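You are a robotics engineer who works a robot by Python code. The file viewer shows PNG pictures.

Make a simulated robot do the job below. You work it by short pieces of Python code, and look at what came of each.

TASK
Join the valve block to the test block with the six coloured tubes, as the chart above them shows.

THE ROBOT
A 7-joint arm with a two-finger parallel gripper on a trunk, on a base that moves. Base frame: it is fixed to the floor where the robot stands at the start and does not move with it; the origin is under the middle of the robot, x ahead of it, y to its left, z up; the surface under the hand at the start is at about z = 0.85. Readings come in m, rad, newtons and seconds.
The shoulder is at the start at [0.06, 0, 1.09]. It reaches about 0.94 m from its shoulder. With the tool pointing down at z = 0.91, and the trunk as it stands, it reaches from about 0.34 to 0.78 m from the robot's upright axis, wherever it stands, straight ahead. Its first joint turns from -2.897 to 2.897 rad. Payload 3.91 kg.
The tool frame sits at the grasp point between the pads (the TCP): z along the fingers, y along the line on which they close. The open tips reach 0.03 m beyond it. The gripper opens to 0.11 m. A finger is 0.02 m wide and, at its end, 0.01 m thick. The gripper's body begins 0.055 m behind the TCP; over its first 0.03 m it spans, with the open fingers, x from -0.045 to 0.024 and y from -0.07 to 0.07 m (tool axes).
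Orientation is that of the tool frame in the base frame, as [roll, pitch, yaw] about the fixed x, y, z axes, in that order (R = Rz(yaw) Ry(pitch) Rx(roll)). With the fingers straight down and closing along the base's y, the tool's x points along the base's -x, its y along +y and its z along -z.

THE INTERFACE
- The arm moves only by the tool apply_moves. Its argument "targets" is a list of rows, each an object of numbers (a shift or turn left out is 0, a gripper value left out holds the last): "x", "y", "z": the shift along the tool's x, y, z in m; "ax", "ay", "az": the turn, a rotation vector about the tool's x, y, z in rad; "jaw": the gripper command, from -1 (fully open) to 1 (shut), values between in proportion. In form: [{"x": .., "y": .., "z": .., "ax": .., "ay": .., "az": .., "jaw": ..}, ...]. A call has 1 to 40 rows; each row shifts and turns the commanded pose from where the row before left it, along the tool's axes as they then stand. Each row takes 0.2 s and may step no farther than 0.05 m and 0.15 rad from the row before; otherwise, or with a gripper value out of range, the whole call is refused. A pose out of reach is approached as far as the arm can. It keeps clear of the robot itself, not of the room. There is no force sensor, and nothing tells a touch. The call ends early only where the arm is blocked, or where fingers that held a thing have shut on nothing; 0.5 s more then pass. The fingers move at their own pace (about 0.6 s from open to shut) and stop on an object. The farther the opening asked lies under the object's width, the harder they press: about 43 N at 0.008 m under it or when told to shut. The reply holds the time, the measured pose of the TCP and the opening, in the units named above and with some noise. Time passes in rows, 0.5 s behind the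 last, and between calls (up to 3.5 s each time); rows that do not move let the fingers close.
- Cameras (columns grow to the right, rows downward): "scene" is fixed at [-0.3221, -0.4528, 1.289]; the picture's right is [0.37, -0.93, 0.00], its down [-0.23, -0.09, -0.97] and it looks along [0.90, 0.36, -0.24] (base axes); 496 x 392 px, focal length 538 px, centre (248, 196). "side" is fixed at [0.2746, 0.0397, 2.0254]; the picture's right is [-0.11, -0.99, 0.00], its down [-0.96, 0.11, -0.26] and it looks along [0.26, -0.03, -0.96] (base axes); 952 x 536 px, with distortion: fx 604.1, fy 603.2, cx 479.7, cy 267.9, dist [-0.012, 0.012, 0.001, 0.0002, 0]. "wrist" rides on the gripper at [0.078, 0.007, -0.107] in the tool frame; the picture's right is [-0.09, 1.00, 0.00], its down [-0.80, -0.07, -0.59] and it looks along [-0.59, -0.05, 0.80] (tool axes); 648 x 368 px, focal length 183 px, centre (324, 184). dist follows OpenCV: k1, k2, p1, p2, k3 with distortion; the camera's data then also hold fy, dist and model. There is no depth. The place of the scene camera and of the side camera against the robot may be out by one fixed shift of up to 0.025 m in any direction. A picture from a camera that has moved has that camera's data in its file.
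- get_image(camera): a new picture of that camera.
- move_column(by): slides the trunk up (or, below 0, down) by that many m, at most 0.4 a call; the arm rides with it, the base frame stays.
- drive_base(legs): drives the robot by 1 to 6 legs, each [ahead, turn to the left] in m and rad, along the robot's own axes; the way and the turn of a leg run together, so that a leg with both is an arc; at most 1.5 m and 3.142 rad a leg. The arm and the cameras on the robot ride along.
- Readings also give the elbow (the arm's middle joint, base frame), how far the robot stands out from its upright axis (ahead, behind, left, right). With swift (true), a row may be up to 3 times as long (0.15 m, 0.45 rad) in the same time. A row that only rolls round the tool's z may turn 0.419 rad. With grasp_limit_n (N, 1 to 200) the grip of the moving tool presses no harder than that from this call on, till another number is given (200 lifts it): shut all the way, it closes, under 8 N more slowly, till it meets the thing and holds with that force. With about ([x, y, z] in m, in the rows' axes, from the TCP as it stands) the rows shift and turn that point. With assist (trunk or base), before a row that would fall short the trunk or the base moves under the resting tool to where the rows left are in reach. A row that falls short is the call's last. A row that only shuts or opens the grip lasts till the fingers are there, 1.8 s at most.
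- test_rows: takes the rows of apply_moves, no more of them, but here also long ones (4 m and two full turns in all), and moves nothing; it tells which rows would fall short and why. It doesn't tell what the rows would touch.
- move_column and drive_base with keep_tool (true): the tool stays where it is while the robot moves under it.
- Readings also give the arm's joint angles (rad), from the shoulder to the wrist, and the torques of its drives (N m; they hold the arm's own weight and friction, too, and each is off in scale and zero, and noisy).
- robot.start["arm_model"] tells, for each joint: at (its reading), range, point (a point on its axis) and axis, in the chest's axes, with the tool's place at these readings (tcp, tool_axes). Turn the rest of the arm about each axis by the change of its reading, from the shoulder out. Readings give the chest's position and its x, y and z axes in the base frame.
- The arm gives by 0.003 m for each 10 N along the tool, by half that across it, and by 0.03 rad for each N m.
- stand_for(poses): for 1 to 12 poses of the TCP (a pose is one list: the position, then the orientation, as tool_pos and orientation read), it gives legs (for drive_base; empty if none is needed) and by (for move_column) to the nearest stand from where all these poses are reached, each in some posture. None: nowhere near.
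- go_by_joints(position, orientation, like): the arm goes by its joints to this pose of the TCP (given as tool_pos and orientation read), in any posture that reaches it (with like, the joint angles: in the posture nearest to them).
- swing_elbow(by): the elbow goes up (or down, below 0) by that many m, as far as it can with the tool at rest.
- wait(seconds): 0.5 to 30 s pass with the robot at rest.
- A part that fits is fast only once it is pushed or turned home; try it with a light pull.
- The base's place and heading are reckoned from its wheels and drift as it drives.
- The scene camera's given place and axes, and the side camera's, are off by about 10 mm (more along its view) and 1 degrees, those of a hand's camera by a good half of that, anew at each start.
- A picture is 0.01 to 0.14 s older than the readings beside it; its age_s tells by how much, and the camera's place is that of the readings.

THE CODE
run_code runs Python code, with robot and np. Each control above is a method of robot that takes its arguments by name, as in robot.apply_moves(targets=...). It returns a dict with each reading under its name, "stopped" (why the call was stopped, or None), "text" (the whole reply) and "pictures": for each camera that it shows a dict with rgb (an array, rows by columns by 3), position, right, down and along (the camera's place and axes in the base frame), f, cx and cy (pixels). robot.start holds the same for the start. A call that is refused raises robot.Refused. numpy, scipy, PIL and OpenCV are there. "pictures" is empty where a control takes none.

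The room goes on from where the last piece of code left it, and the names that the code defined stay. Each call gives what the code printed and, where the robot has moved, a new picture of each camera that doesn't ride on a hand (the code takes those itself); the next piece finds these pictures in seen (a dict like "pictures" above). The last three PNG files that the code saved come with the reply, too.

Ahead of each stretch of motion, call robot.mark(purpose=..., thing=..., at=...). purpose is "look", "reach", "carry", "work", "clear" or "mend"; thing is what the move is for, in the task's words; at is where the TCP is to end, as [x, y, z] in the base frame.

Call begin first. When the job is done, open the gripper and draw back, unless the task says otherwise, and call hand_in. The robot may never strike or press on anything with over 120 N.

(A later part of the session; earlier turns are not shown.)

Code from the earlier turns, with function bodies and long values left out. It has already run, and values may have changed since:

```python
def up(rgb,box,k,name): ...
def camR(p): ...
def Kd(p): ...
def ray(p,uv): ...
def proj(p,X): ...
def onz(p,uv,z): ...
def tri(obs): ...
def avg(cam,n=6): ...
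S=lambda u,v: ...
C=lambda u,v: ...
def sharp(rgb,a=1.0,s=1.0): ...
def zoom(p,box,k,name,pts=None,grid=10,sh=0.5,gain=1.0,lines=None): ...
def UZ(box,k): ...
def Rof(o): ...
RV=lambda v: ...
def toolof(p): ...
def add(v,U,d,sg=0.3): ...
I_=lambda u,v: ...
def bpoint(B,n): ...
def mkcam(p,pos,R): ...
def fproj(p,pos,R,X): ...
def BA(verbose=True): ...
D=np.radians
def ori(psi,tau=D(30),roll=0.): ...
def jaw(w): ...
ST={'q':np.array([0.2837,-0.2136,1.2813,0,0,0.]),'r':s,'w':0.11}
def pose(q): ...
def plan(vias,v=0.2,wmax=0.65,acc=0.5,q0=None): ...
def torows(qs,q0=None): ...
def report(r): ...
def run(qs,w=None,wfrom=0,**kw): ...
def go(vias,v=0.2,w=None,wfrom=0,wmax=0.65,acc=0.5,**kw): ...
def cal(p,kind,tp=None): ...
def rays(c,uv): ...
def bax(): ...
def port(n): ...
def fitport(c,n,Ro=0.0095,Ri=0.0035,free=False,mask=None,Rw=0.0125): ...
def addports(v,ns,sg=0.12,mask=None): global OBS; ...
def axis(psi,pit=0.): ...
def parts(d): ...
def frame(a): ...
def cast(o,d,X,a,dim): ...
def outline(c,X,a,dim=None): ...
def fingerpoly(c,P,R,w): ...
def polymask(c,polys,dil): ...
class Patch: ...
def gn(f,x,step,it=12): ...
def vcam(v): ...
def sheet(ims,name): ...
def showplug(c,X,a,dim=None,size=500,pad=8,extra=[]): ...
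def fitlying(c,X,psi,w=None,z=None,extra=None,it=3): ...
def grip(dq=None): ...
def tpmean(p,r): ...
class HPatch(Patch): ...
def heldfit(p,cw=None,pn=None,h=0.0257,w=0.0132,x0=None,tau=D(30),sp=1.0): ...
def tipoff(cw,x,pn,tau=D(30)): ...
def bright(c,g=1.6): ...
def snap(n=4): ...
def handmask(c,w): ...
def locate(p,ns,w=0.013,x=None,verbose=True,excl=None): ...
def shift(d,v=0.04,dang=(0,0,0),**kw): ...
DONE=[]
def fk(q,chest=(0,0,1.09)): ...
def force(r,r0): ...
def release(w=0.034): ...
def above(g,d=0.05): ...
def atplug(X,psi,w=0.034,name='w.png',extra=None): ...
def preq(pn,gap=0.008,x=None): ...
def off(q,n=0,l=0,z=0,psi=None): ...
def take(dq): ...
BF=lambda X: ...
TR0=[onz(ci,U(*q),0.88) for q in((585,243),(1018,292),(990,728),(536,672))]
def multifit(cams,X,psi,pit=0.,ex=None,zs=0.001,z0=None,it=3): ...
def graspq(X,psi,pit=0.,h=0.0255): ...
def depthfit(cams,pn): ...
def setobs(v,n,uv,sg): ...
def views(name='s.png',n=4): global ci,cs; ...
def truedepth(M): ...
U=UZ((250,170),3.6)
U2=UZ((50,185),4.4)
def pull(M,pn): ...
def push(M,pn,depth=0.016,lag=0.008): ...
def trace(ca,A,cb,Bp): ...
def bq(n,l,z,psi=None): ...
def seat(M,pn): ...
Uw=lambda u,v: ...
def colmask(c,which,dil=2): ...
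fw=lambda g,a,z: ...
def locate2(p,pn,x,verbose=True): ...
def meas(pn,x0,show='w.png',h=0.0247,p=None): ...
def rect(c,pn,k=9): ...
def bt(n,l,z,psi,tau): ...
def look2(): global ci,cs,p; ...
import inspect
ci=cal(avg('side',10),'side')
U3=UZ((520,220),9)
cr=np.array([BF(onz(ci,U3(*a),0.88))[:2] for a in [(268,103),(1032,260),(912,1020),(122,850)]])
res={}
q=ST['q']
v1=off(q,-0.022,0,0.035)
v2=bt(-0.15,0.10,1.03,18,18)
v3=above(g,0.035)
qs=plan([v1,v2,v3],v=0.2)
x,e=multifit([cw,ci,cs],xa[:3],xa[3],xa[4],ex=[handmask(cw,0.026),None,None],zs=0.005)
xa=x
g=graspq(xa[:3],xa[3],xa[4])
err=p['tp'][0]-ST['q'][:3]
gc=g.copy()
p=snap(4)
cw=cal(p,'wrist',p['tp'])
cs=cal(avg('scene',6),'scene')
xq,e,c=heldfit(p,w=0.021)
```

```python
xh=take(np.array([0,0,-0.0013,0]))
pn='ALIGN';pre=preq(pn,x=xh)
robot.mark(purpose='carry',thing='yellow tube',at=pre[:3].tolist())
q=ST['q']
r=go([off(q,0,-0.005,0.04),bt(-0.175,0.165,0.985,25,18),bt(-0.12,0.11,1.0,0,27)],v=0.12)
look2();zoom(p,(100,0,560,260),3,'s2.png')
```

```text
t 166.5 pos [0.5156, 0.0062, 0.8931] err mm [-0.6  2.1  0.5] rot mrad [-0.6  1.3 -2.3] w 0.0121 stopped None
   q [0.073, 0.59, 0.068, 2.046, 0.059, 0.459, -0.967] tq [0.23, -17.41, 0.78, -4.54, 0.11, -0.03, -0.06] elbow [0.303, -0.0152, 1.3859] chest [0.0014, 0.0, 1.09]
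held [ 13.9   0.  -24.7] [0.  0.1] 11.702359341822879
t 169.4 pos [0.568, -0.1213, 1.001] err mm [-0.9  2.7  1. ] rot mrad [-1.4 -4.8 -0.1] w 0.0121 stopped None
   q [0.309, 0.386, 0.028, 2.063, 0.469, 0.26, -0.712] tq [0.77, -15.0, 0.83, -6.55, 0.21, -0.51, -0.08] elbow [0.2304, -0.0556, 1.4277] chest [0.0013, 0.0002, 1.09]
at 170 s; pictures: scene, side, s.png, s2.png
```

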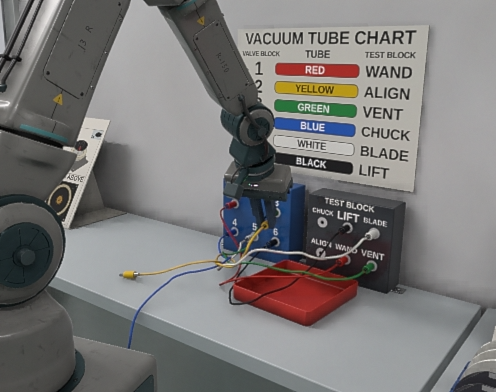

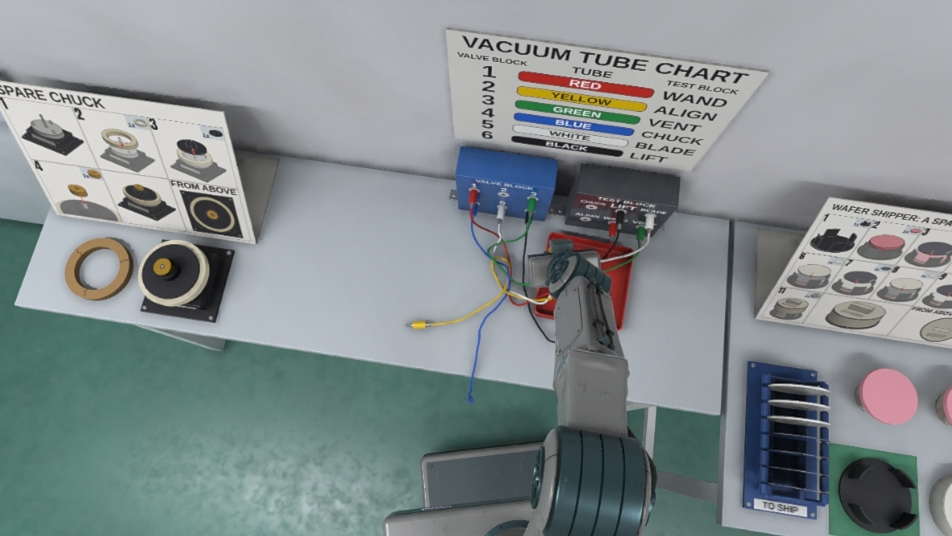

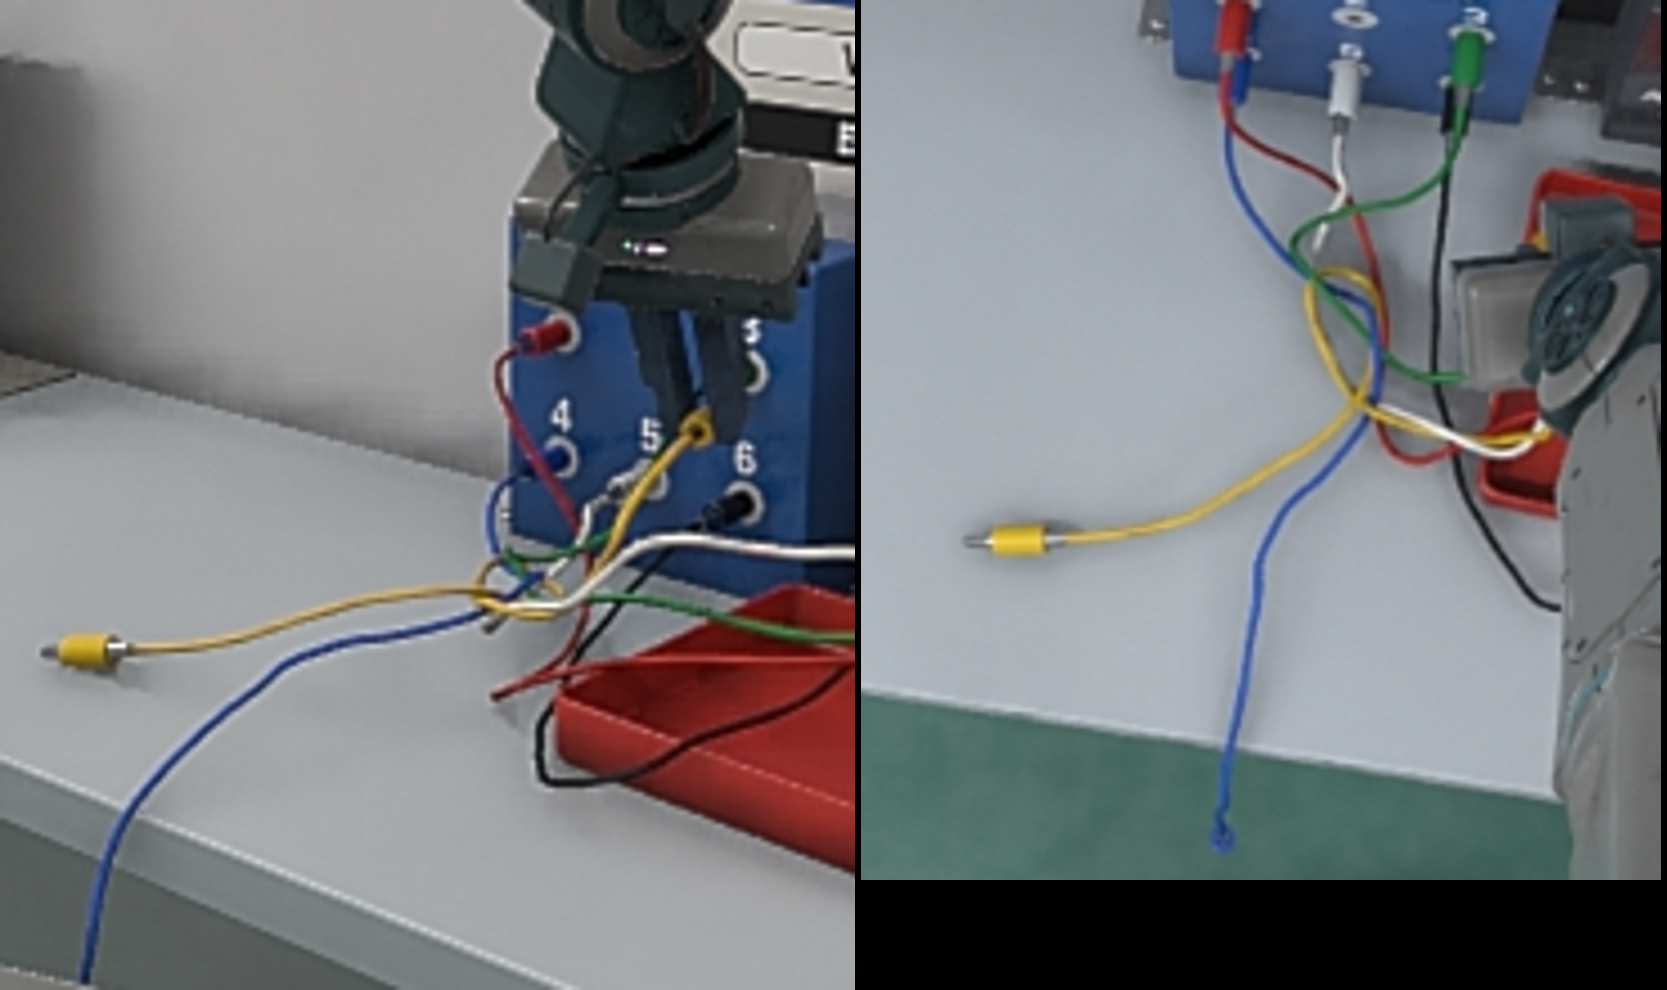

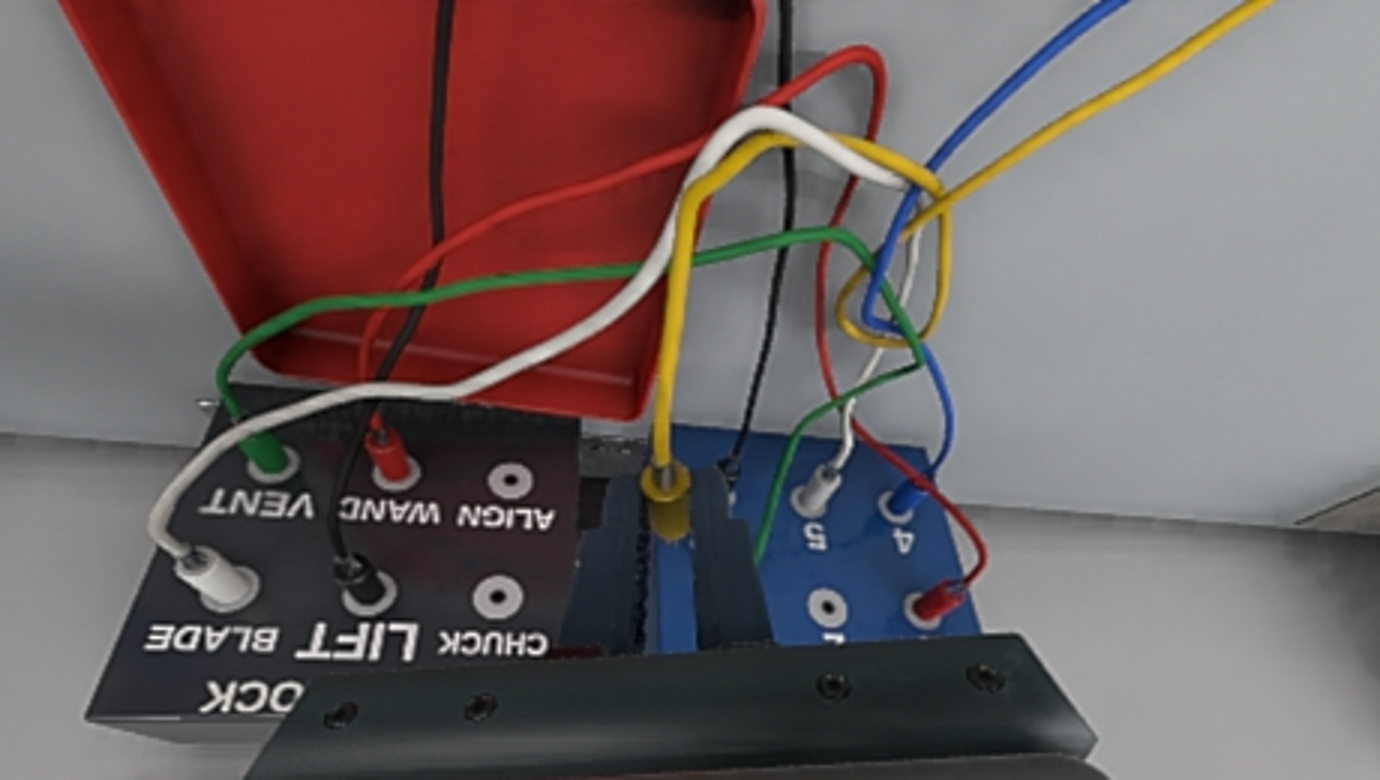

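```python
r=go([bt(-0.075,0.066,0.965,-12,30),off(pre,-0.008,0,0.004),pre],v=0.1)
rfree=r; M=meas(pn,xh)
views('s3.png')
```

```text
t 172.1 pos [0.6198, -0.1926, 0.9241] err mm [-2.3  2.5 -0.3] rot mrad [-2.3  0.2  1.7] w 0.0121 stopped None
   q [0.339, 0.654, -0.012, 1.883, 0.538, 0.096, -0.607] tq [1.16, -20.06, 0.39, -5.71, 0.0, -0.7, -0.07] elbow [0.306, -0.0846, 1.3687] chest [0.0014, 0.0001, 1.09]
ports [('1', 13, [0.8, 0.2]), ('2', 6, [0.9, -0.2]), ('4', 8, [0.9, 0.1]), ('5', 9, [0.7, 0.2]), ('6', 7, [0.8, 0.1]), ('ALIGN', 8, [0.6, -0.2]), ('WAND', 10, [0.5, 0.2]), ('VENT', 10, [0.3, 0.2])] shift [ 0.1 -0.7 -0.   0.2 -0.   0.2] res [ 0.1 -0.5 -0.   0.9 -0.1 -0.3  0.1 -0.7 -0.3 -0.6 -0.2  1.1  0.2 -1.   0.4 -0.7]
held [ 13.3   0.2 -24.6] [0.1 0.9] e 11.5 TIP [-9.6  1.3  0.7] (as gripped [-8.9  1.1  0.2] ) ang [0.2 1. ] tcp [-51.1   1.   24.8]
at 173 s; pictures: scene, side, w.png, s3.png, s2.png
```

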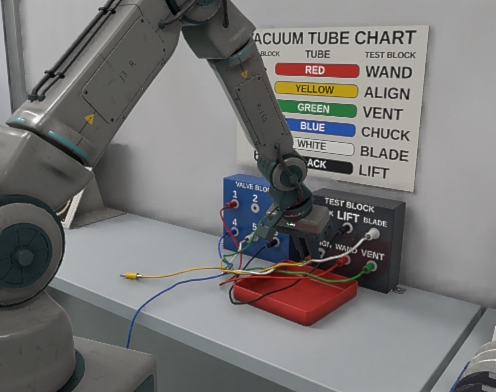

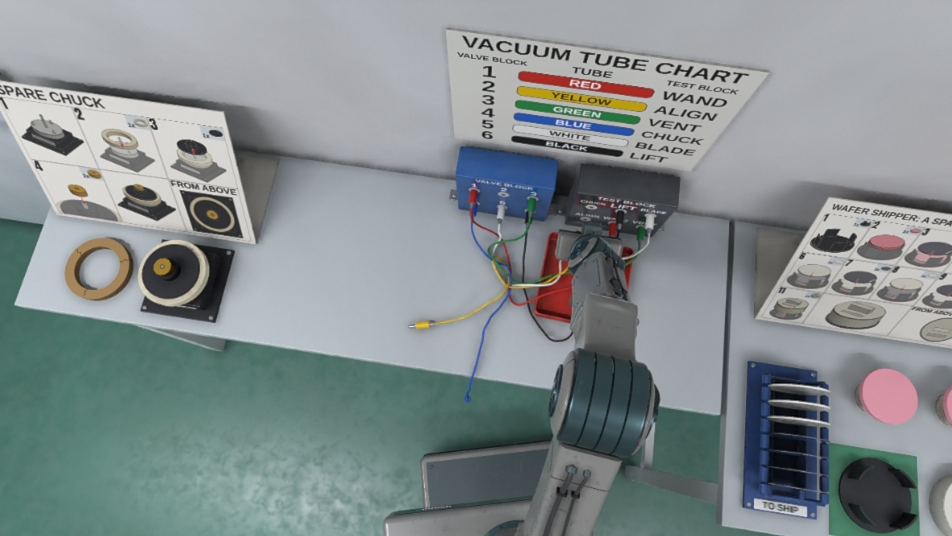

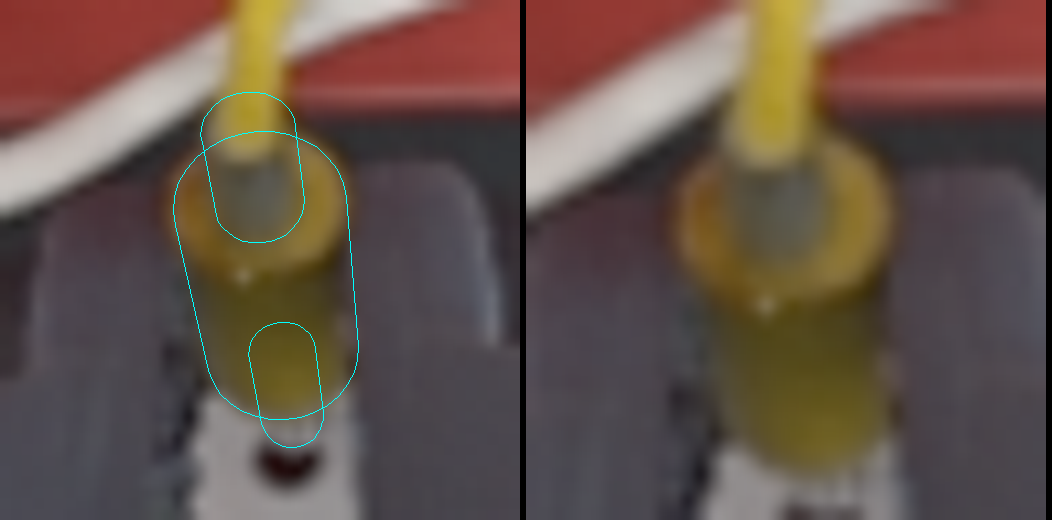

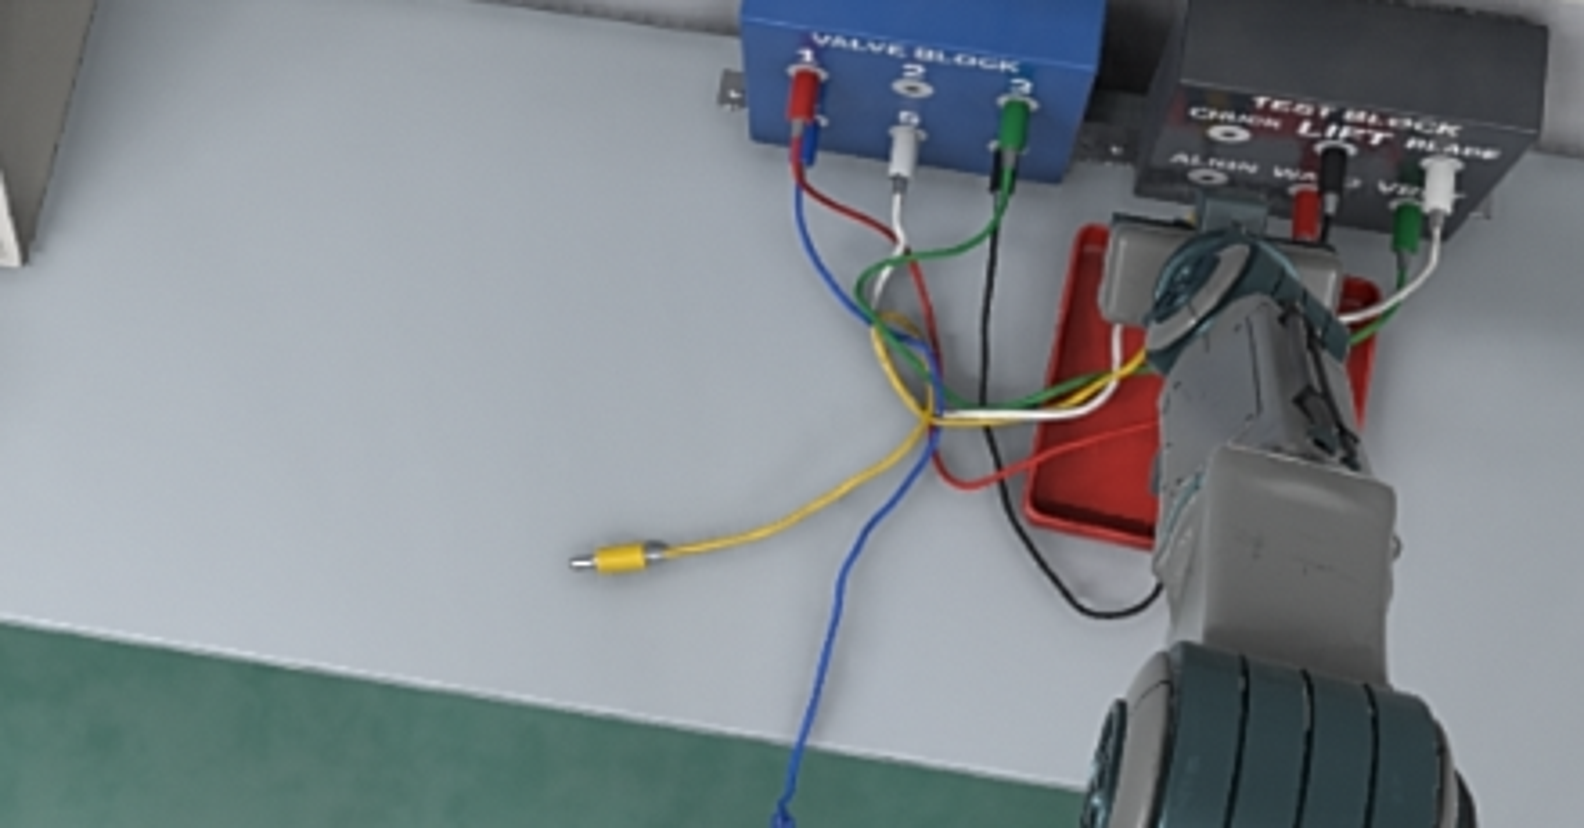

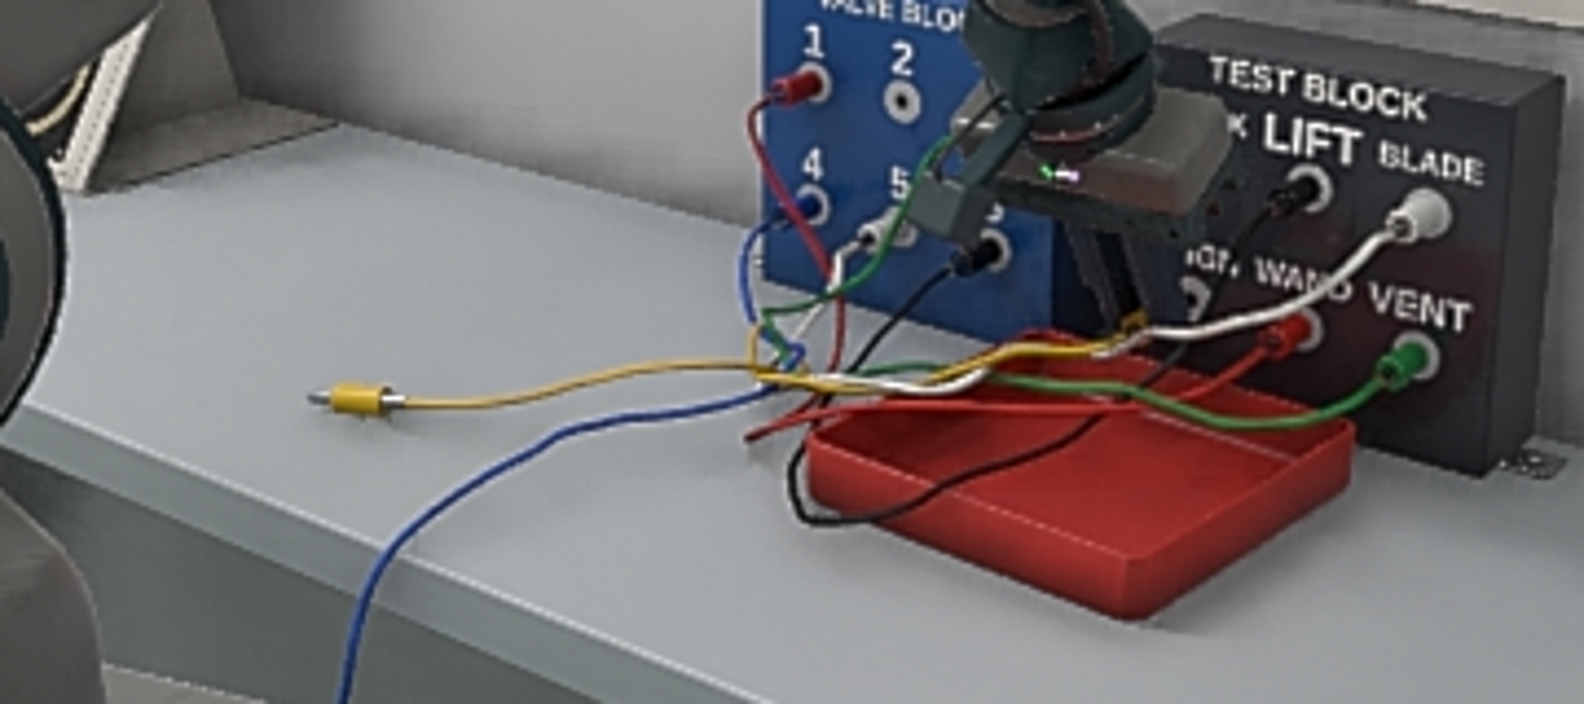

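```python
M=seat(M,pn)
views('s3.png',n=6)
zoom(bright(M['p'],1.3),(100,0,560,260),3,'s2.png')
```

```text
t 174.6 pos [0.6424, -0.2017, 0.9256] err mm [-11.1   3.1   1.4] rot mrad [ 9.  21.2 -7.2] w 0.0121 stopped None
   q [0.29, 0.703, -0.077, 1.78, 0.531, 0.173, -0.569] tq [0.31, -23.64, -0.6, -15.52, 0.47, -4.49, -0.11] elbow [0.3205, -0.0804, 1.3547] chest [-0.0031, 0.0011, 1.0902]
force [21.8 -1.4 -0.8]
ports [('2', 7, [0.1, -0.1]), ('4', 11, [0.0, 0.1]), ('5', 9, [-0.2, 0.1]), ('6', 10, [-0.1, 0.1]), ('WAND', 9, [-1.2, 0.1]), ('VENT', 8, [-1.5, -0.2])] shift [ 0.9  0.5 -0.4  0.5  0.   0.5] res [-0.1  1.1  0.  -0.4  0.2 -0.5 -0.7 -0.4  0.6 -0.6  0.4  0.4]
held [ 12.4   0.  -24.4] [-0.3 -0.1] e 6.9 TIP [12.3 -0.1  0.4] (as gripped [13.2  0.3  0.8] ) ang [-0.6 -0.7] tcp [-28.1   0.2  25.4]
depth on axis 13.9
NOT SEATED?
at 175 s; pictures: scene, side, w.png, s3.png, s2.png
```

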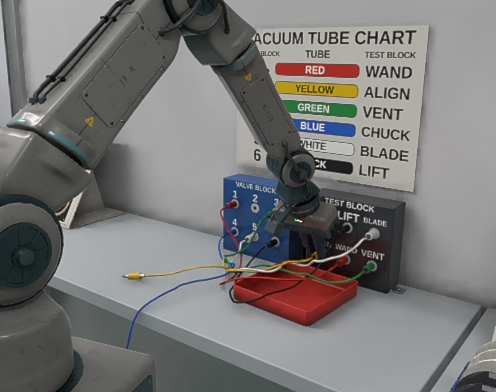

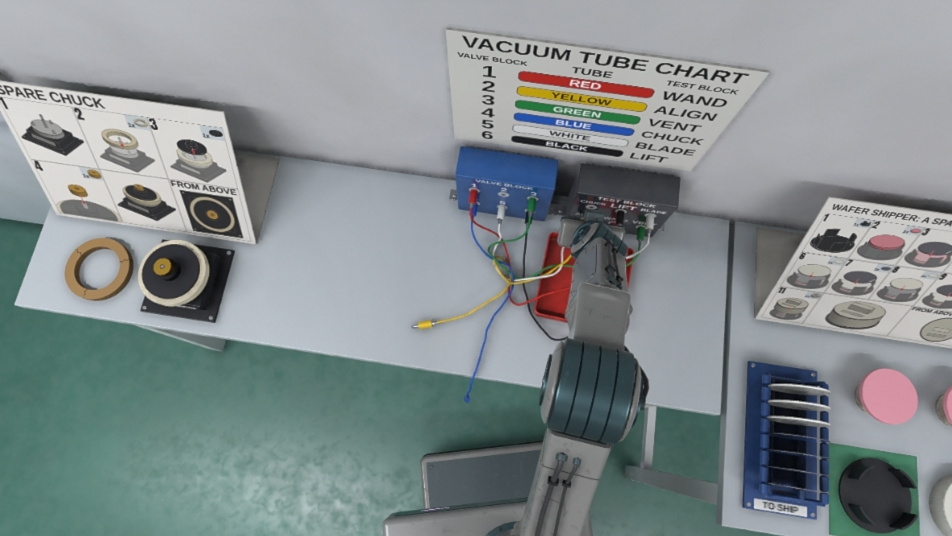

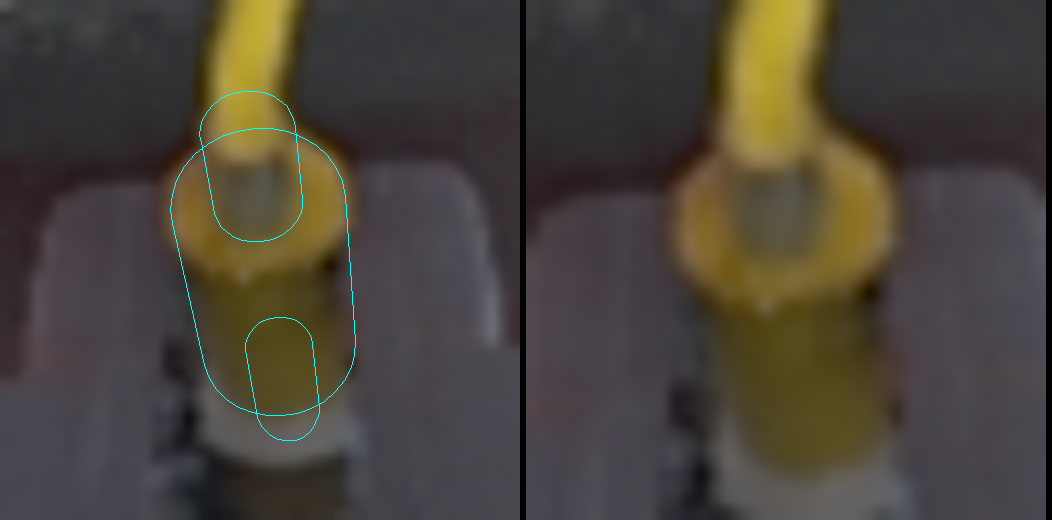

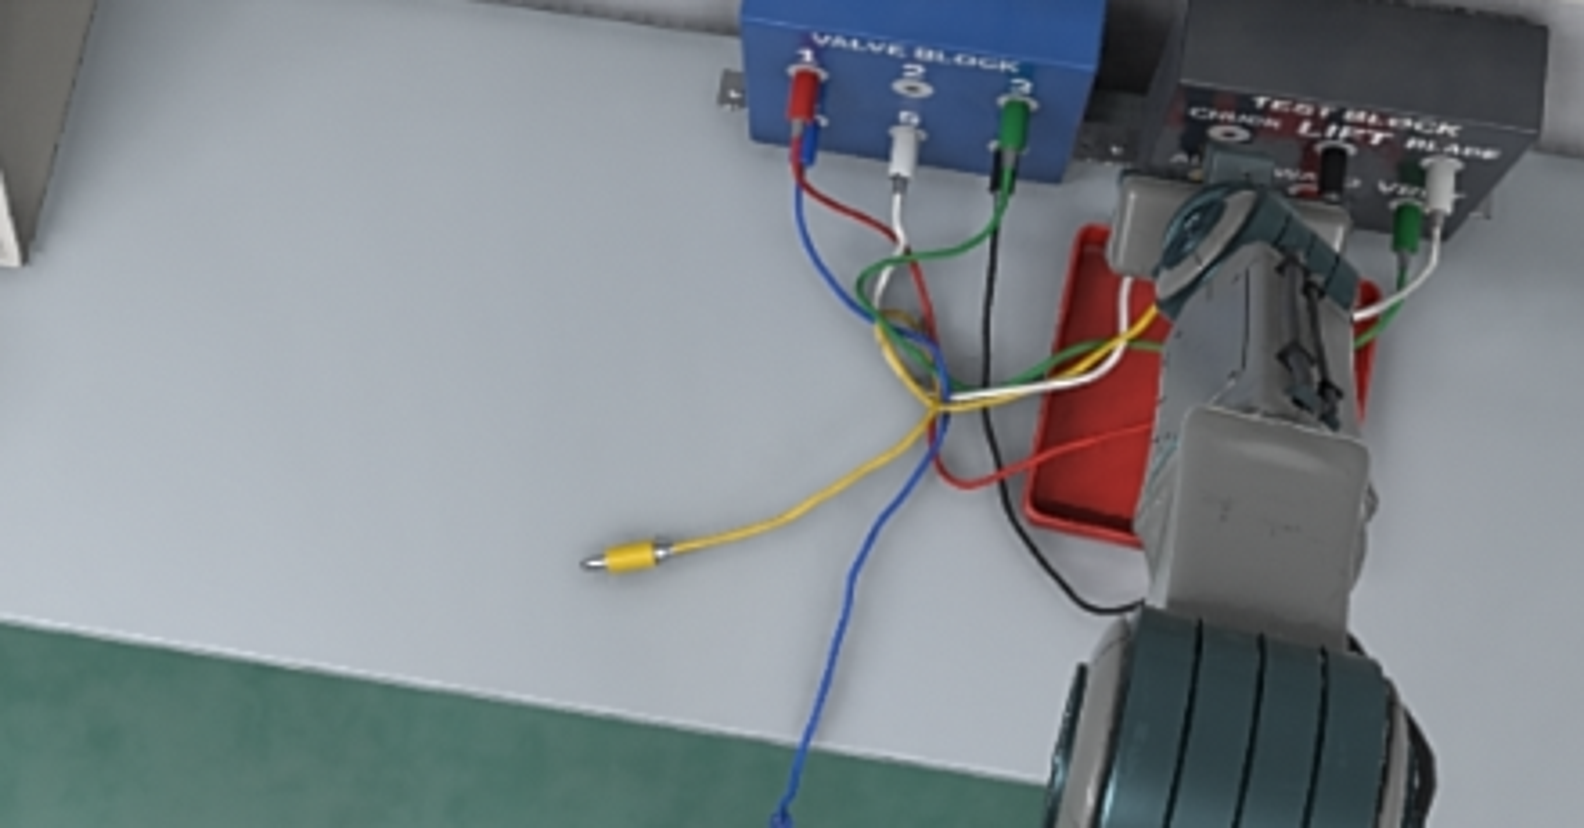

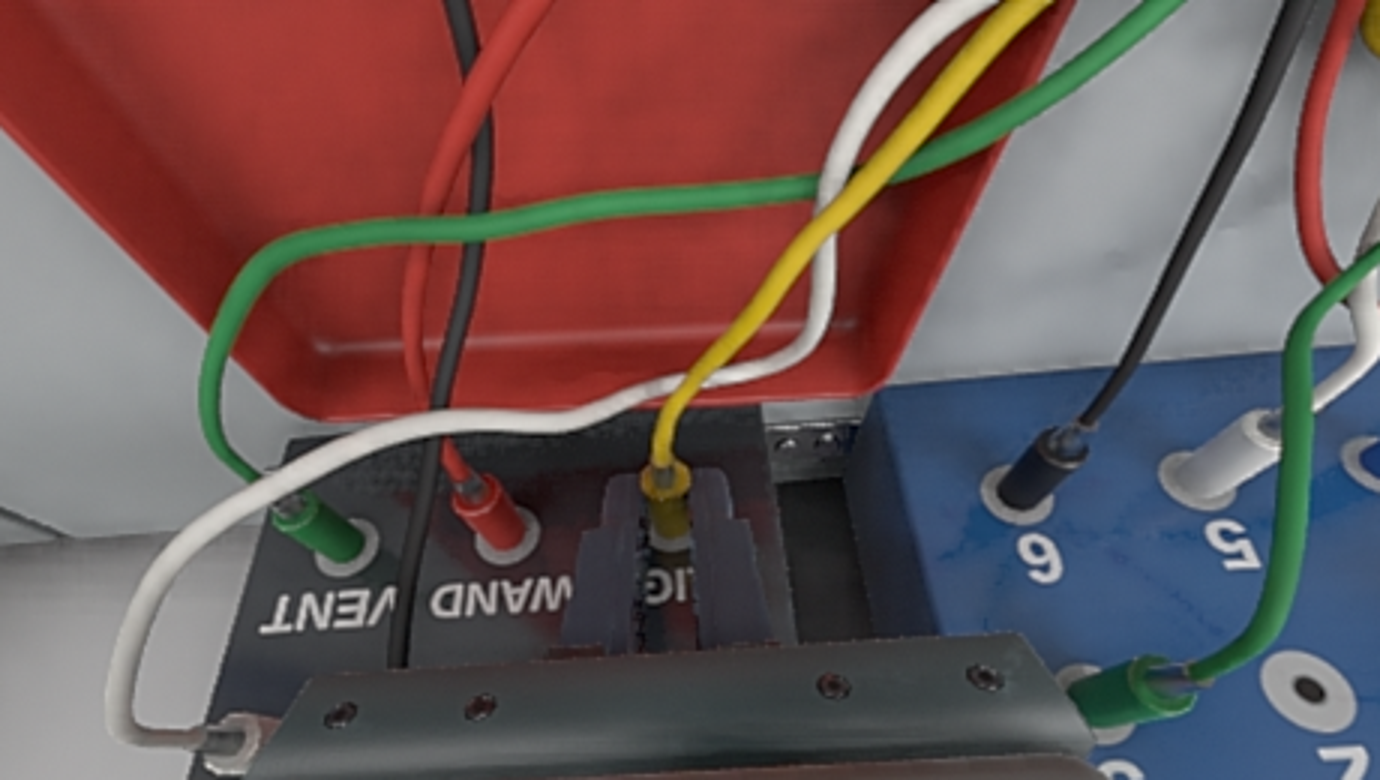

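```python
M=pull(M,pn);print(truedepth(M))
ci=cal(avg('side',6),'side');cs=cal(avg('scene',6),'scene')
F,e1=tri([(ci,U(607,559)),(cs,(128.5,276.5))]);Bk,e2=tri([(ci,U(654,554)),(cs,(138.5,276))]);d=F-Bk;X=(F+Bk)/2
psi=np.arctan2(d[1],d[0]);pit=np.arcsin(d[2]/np.linalg.norm(d));print(BF(X),np.degrees([psi,pit]),np.linalg.norm(d),e1,e2)
xb,e=multifit([ci,cs],X,psi,0.,zs=0.01);print('  fit',BF(xb[:3]),np.degrees(xb[3:]),e)
sheet([showplug(c,xb[:3],axis(xb[3],xb[4]),size=450) for c in (ci,cs)],'s.png')
```

```text
t 175.6 pos [0.6422, -0.2014, 0.9266] err mm [0.3 0.3 2.4] rot mrad [ 0.2 -4.6 -4.2] w 0.0121 stopped None
   q [0.311, 0.691, -0.049, 1.805, 0.532, 0.136, -0.581] tq [0.9, -20.04, -0.18, -4.63, 0.11, -0.05, -0.04] elbow [0.3171, -0.0847, 1.358] chest [-0.0001, -0.0004, 1.0905]
force [-3.9  0.2  1.4]
ports [('2', 7, [-0.4, 0.5]), ('5', 9, [-0.7, 0.8]), ('6', 10, [-0.5, 0.9]), ('WAND', 9, [-1.0, 1.1]), ('VENT', 7, [-1.0, 1.0])] shift [ 0.4  0.7 -1.   1.3 -0.1  0.2] res [-0.   1.   0.2 -0.3 -0.7 -0.5  0.6 -0.7  0.3  0. ]
held [ 12.3   0.1 -24.4] [-0.4 -0.4] e 7.2 TIP [12.2 -0.1  0.5] (as gripped [12.3 -0.1  0.6] ) ang [-0.6 -0.1] tcp [-28.5   0.2  24.9]
0.013840652535551678
[-0.2483  0.3342  0.8575] [ 86.4556 -13.4137] 0.026031873820288223 [0.00013422440164817775, 0.00013422440164811565] [0.0006090565460776851, 0.0006090565460775843]
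  fit [-0.2479  0.3324  0.8585] [92.5454 -7.1959] 11.46541627024095
at 176 s; pictures: scene, side, w.png, s.png
```

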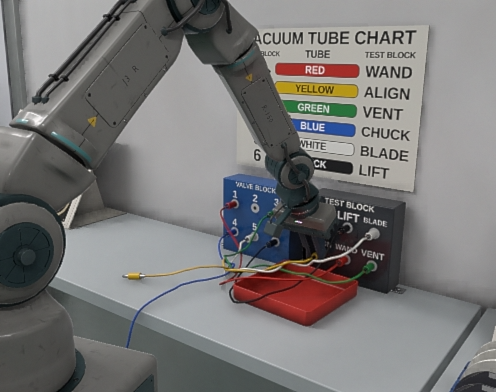

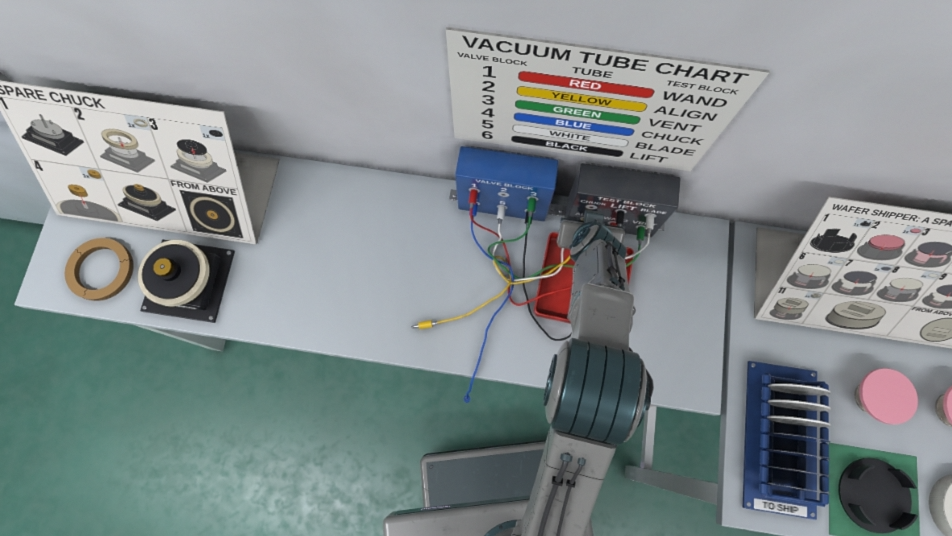

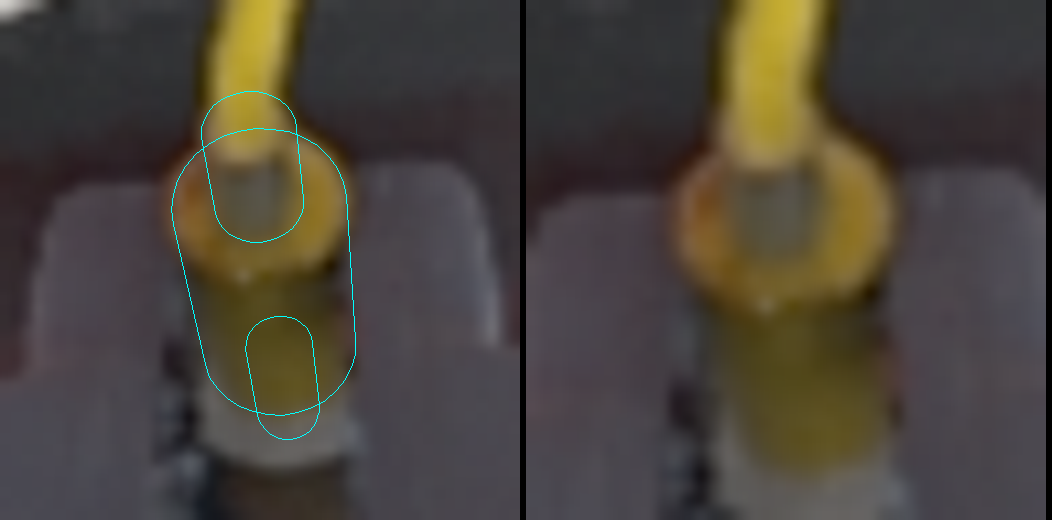

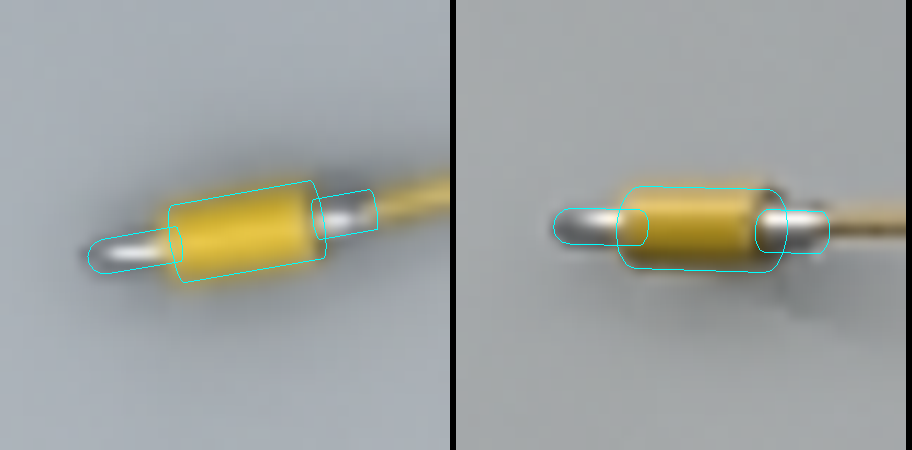

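```python
DONE.append('ALIGN')
g=graspq(xb[:3],xb[3],D(-9));print(BF(g[:3]),np.degrees(g[3:]))
q=ST['q'];v1=off(q,-0.022,0,0.038);v2=bt(-0.17,0.18,1.0,40,25);v3=above(g,0.03)
t=robot.test_rows(targets=torows([v1,v2,v3,g,bt(-0.17,0.28,0.98,40,25),off(preq('2'),-0.03,0.0,0.01),preq('2')]))['text'][:500];print(t);assert t.startswith('every')
release(0.026)
robot.mark(purpose='reach',thing='yellow tube',at=g[:3].tolist())
r=go([v1,v2,v3],v=0.2,wmax=0.7)
p=snap(4);cw=cal(p,'wrist',p['tp']);cs=cal(avg('scene',6),'scene');ci=cal(avg('side',6),'side')
x,e=multifit([cw,cs],xb[:3],xb[3],xb[4],ex=[handmask(cw,0.026),None],zs=0.002);print(BF(x[:3]),np.degrees(x[3:]),e)
sheet([showplug(c,x[:3],axis(x[3],x[4]),size=500,pad=14) for c in (cw,ci,cs)],'s.png')
sheet([rect(ci,k,7) for k in ['ALIGN','WAND','VENT','LIFT','BLADE','3','1']],'s2.png')
```

```text
[-0.2449  0.3229  0.8851] [92.5454 21.      0.    ]
every row is in reach
t 176.2 pos [0.6405, -0.2007, 0.9248] err mm [-1.4  1.   0.6] rot mrad [-2.   1.2 -6.3] w 0.0262 stopped None
   q [0.293, 0.691, -0.066, 1.805, 0.531, 0.141, -0.574] tq [-0.3, -20.62, -0.26, -6.01, 0.06, -0.38, -0.05] elbow [0.3227, -0.0824, 1.3589] chest [0.0003, -0.0003, 1.0906]
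t 180.3 pos [0.5038, 0.1062, 0.9145] err mm [ 0.1  1.2 -0.6] rot mrad [ 2.5 -1.4  0.8] w 0.0262 stopped None
   q [0.356, 0.637, 0.532, 2.039, 0.122, 0.524, -1.639] tq [0.66, -17.06, 3.51, -4.36, 0.32, -0.06, -0.05] elbow [0.3005, -0.0689, 1.3784] chest [0.0002, -0.0001, 1.0901]
[-0.248   0.3326  0.8584] [92.3165 -8.8654] 14.185340212991678
at 180 s; pictures: scene, side, s.png, s2.png
```

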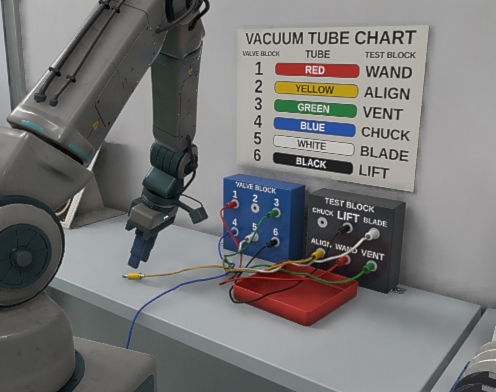

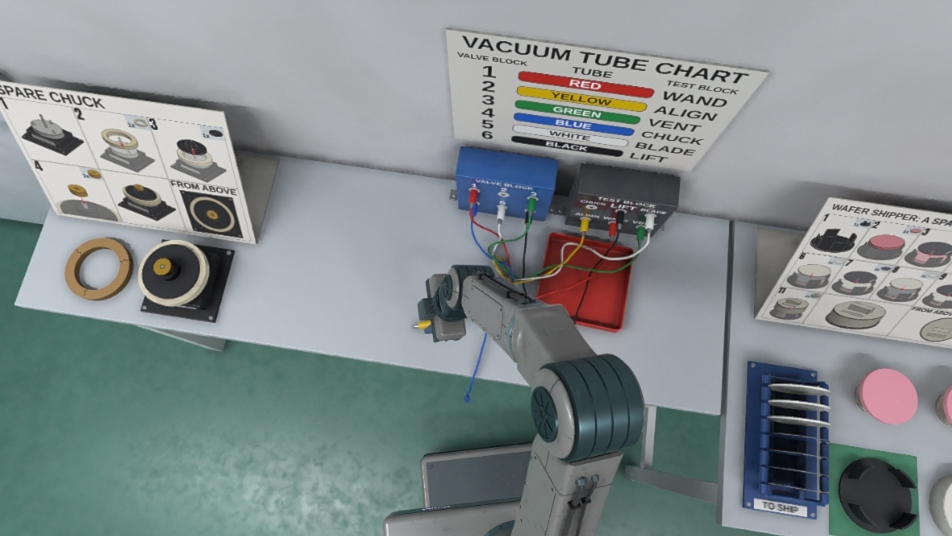

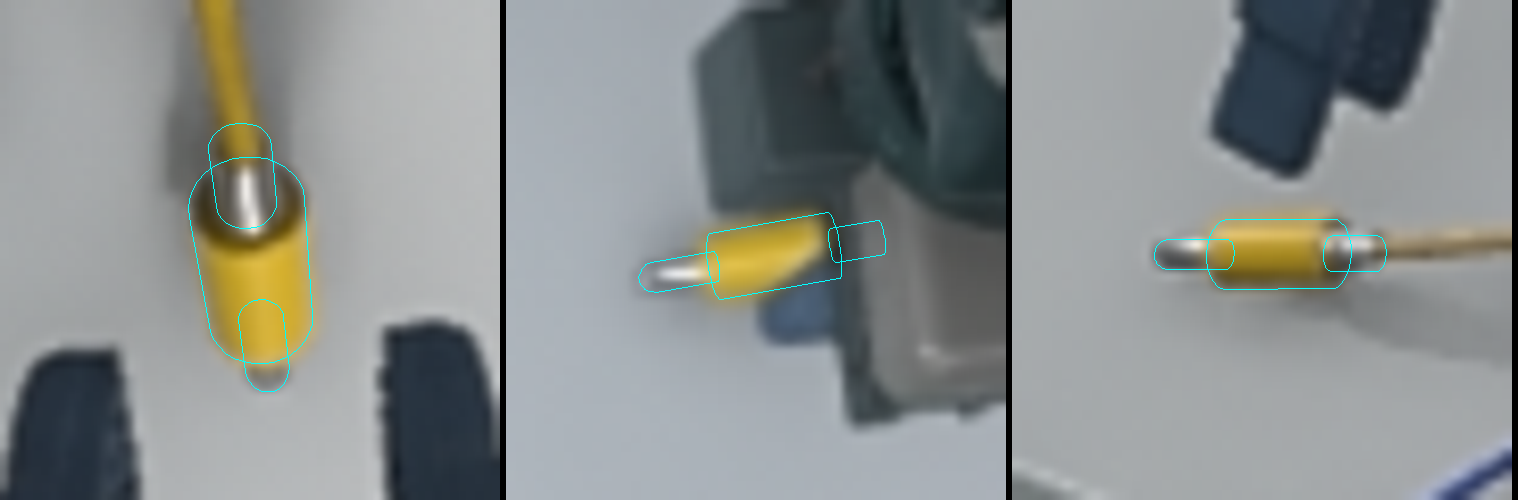

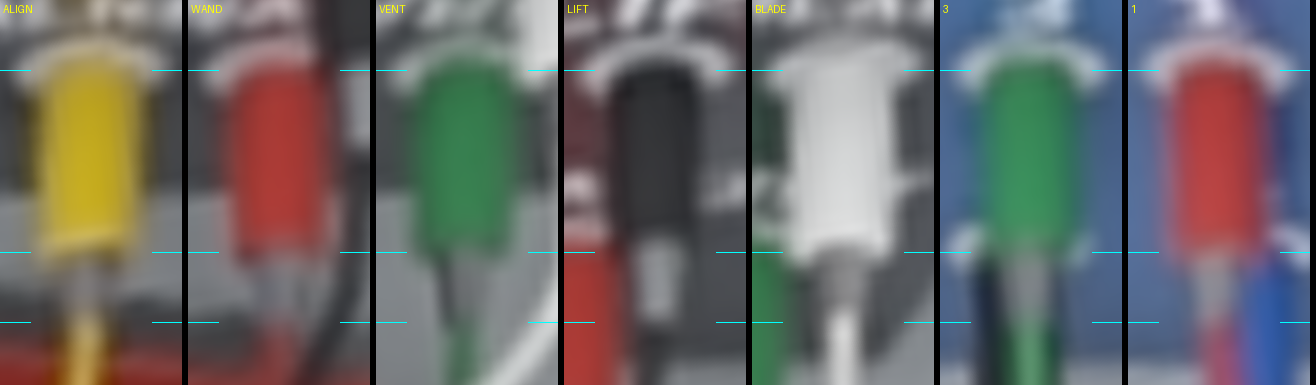

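```python
xb=x;g=graspq(xb[:3],xb[3],xb[4]);err=p['tp'][0]-ST['q'][:3]
gc=g.copy();gc[:3]-=err;gc[2]-=0.0008
r=go([above(gc,0.011),gc],v=0.06)
xq,e,c=heldfit(snap(3),w=0.026);print((xq[:3]*1000).round(1),np.degrees(xq[3:]).round(1),e)
assert abs(xq[1])<0.002 and abs(xq[0]-0.0135)<0.0025
xh=take(None)
pn='2';pre=preq(pn,x=xh)
robot.mark(purpose='carry',thing='yellow tube',at=pre[:3].tolist())
q=ST['q']
r=go([off(q,0.003,-0.003,0.03),bt(-0.2,0.305,0.965,68,24),bt(-0.135,0.275,1.0,27,28),bt(-0.08,0.232,1.0,-8,30),pre],v=0.14)
rfree=r; M=meas(pn,xh)
views('s3.png')
```

```text
t 181.8 pos [0.5019, 0.1131, 0.8841] err mm [-1.6  1.1 -0.5] rot mrad [ 0.2 -1.5  2.8] w 0.0262 stopped None
   q [0.325, 0.705, 0.51, 2.039, 0.103, 0.452, -1.632] tq [0.04, -16.63, 3.36, -4.37, 0.16, -0.01, -0.07] elbow [0.3221, -0.0704, 1.3588] chest [0.0002, -0.0001, 1.0901]
[ 15.2  -0.2 -24.9] [-0.3 -0.5] 16.592070230643614
t 182.4 pos [0.502, 0.1133, 0.8837] err mm [-1.5  1.3 -0.9] rot mrad [ 0.2 -1.5  2.8] w 0.012 stopped None
   q [0.323, 0.707, 0.51, 2.039, 0.103, 0.45, -1.63] tq [0.14, -17.06, 3.51, -4.27, 0.25, 0.03, -0.03] elbow [0.3244, -0.0676, 1.3581] chest [0.0004, -0.0001, 1.0901]
held [ 15.7  -0.2 -24.6] [-0.5  0.4] 14.728022512977914
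t 186.8 pos [0.6627, -0.0331, 0.9896] err mm [-0.5  1.7  0.2] rot mrad [-2.5 -0.8  2.7] w 0.012 stopped None
   q [-0.325, 0.6, -0.449, 1.817, 0.421, 0.278, -0.105] tq [-0.01, -18.89, -2.66, -6.04, -0.03, -0.64, 0.0] elbow [0.298, 0.0618, 1.387] chest [0.0003, -0.0, 1.0907]
ports [('1', 8, [0.4, 0.2]), ('2', 7, [-0.0, 0.0]), ('3', 6, [-0.1, 0.3]), ('4', 7, [-0.1, 0.0]), ('6', 5, [-0.1, 0.1]), ('CHUCK', 7, [-0.3, 0.1]), ('LIFT', 8, [-0.3, 0.5]), ('BLADE', 10, [-0.3, 0.7]), ('ALIGN', 7, [-0.4, 0.8]), ('WAND', 7, [-0.6, 0.7]), ('VENT', 9, [-0.6, 0.6])] shift [ 0.3 -0.1 -0.3  1.4 -0.1 -0. ] res [-1.2 -0.3  0.2  0.6  0.1 -0.2  0.3 -0.3 -0.3 -0.1 -0.1  0.9 -0.1 -0.1 -0.1 -0.2  0.4 -1.2  0.7 -0.7  0.2 -0.3]
held [ 16.4  -0.3 -24.9] [-0.5 -0. ] e 14.9 TIP [-7.2  0.9 -0.3] (as gripped [-7.9  1.   0.2] ) ang [-0.4  0.1] tcp [-51.9   1.4  24.5]
at 187 s; pictures: scene, side, w.png, s3.png, s2.png
```

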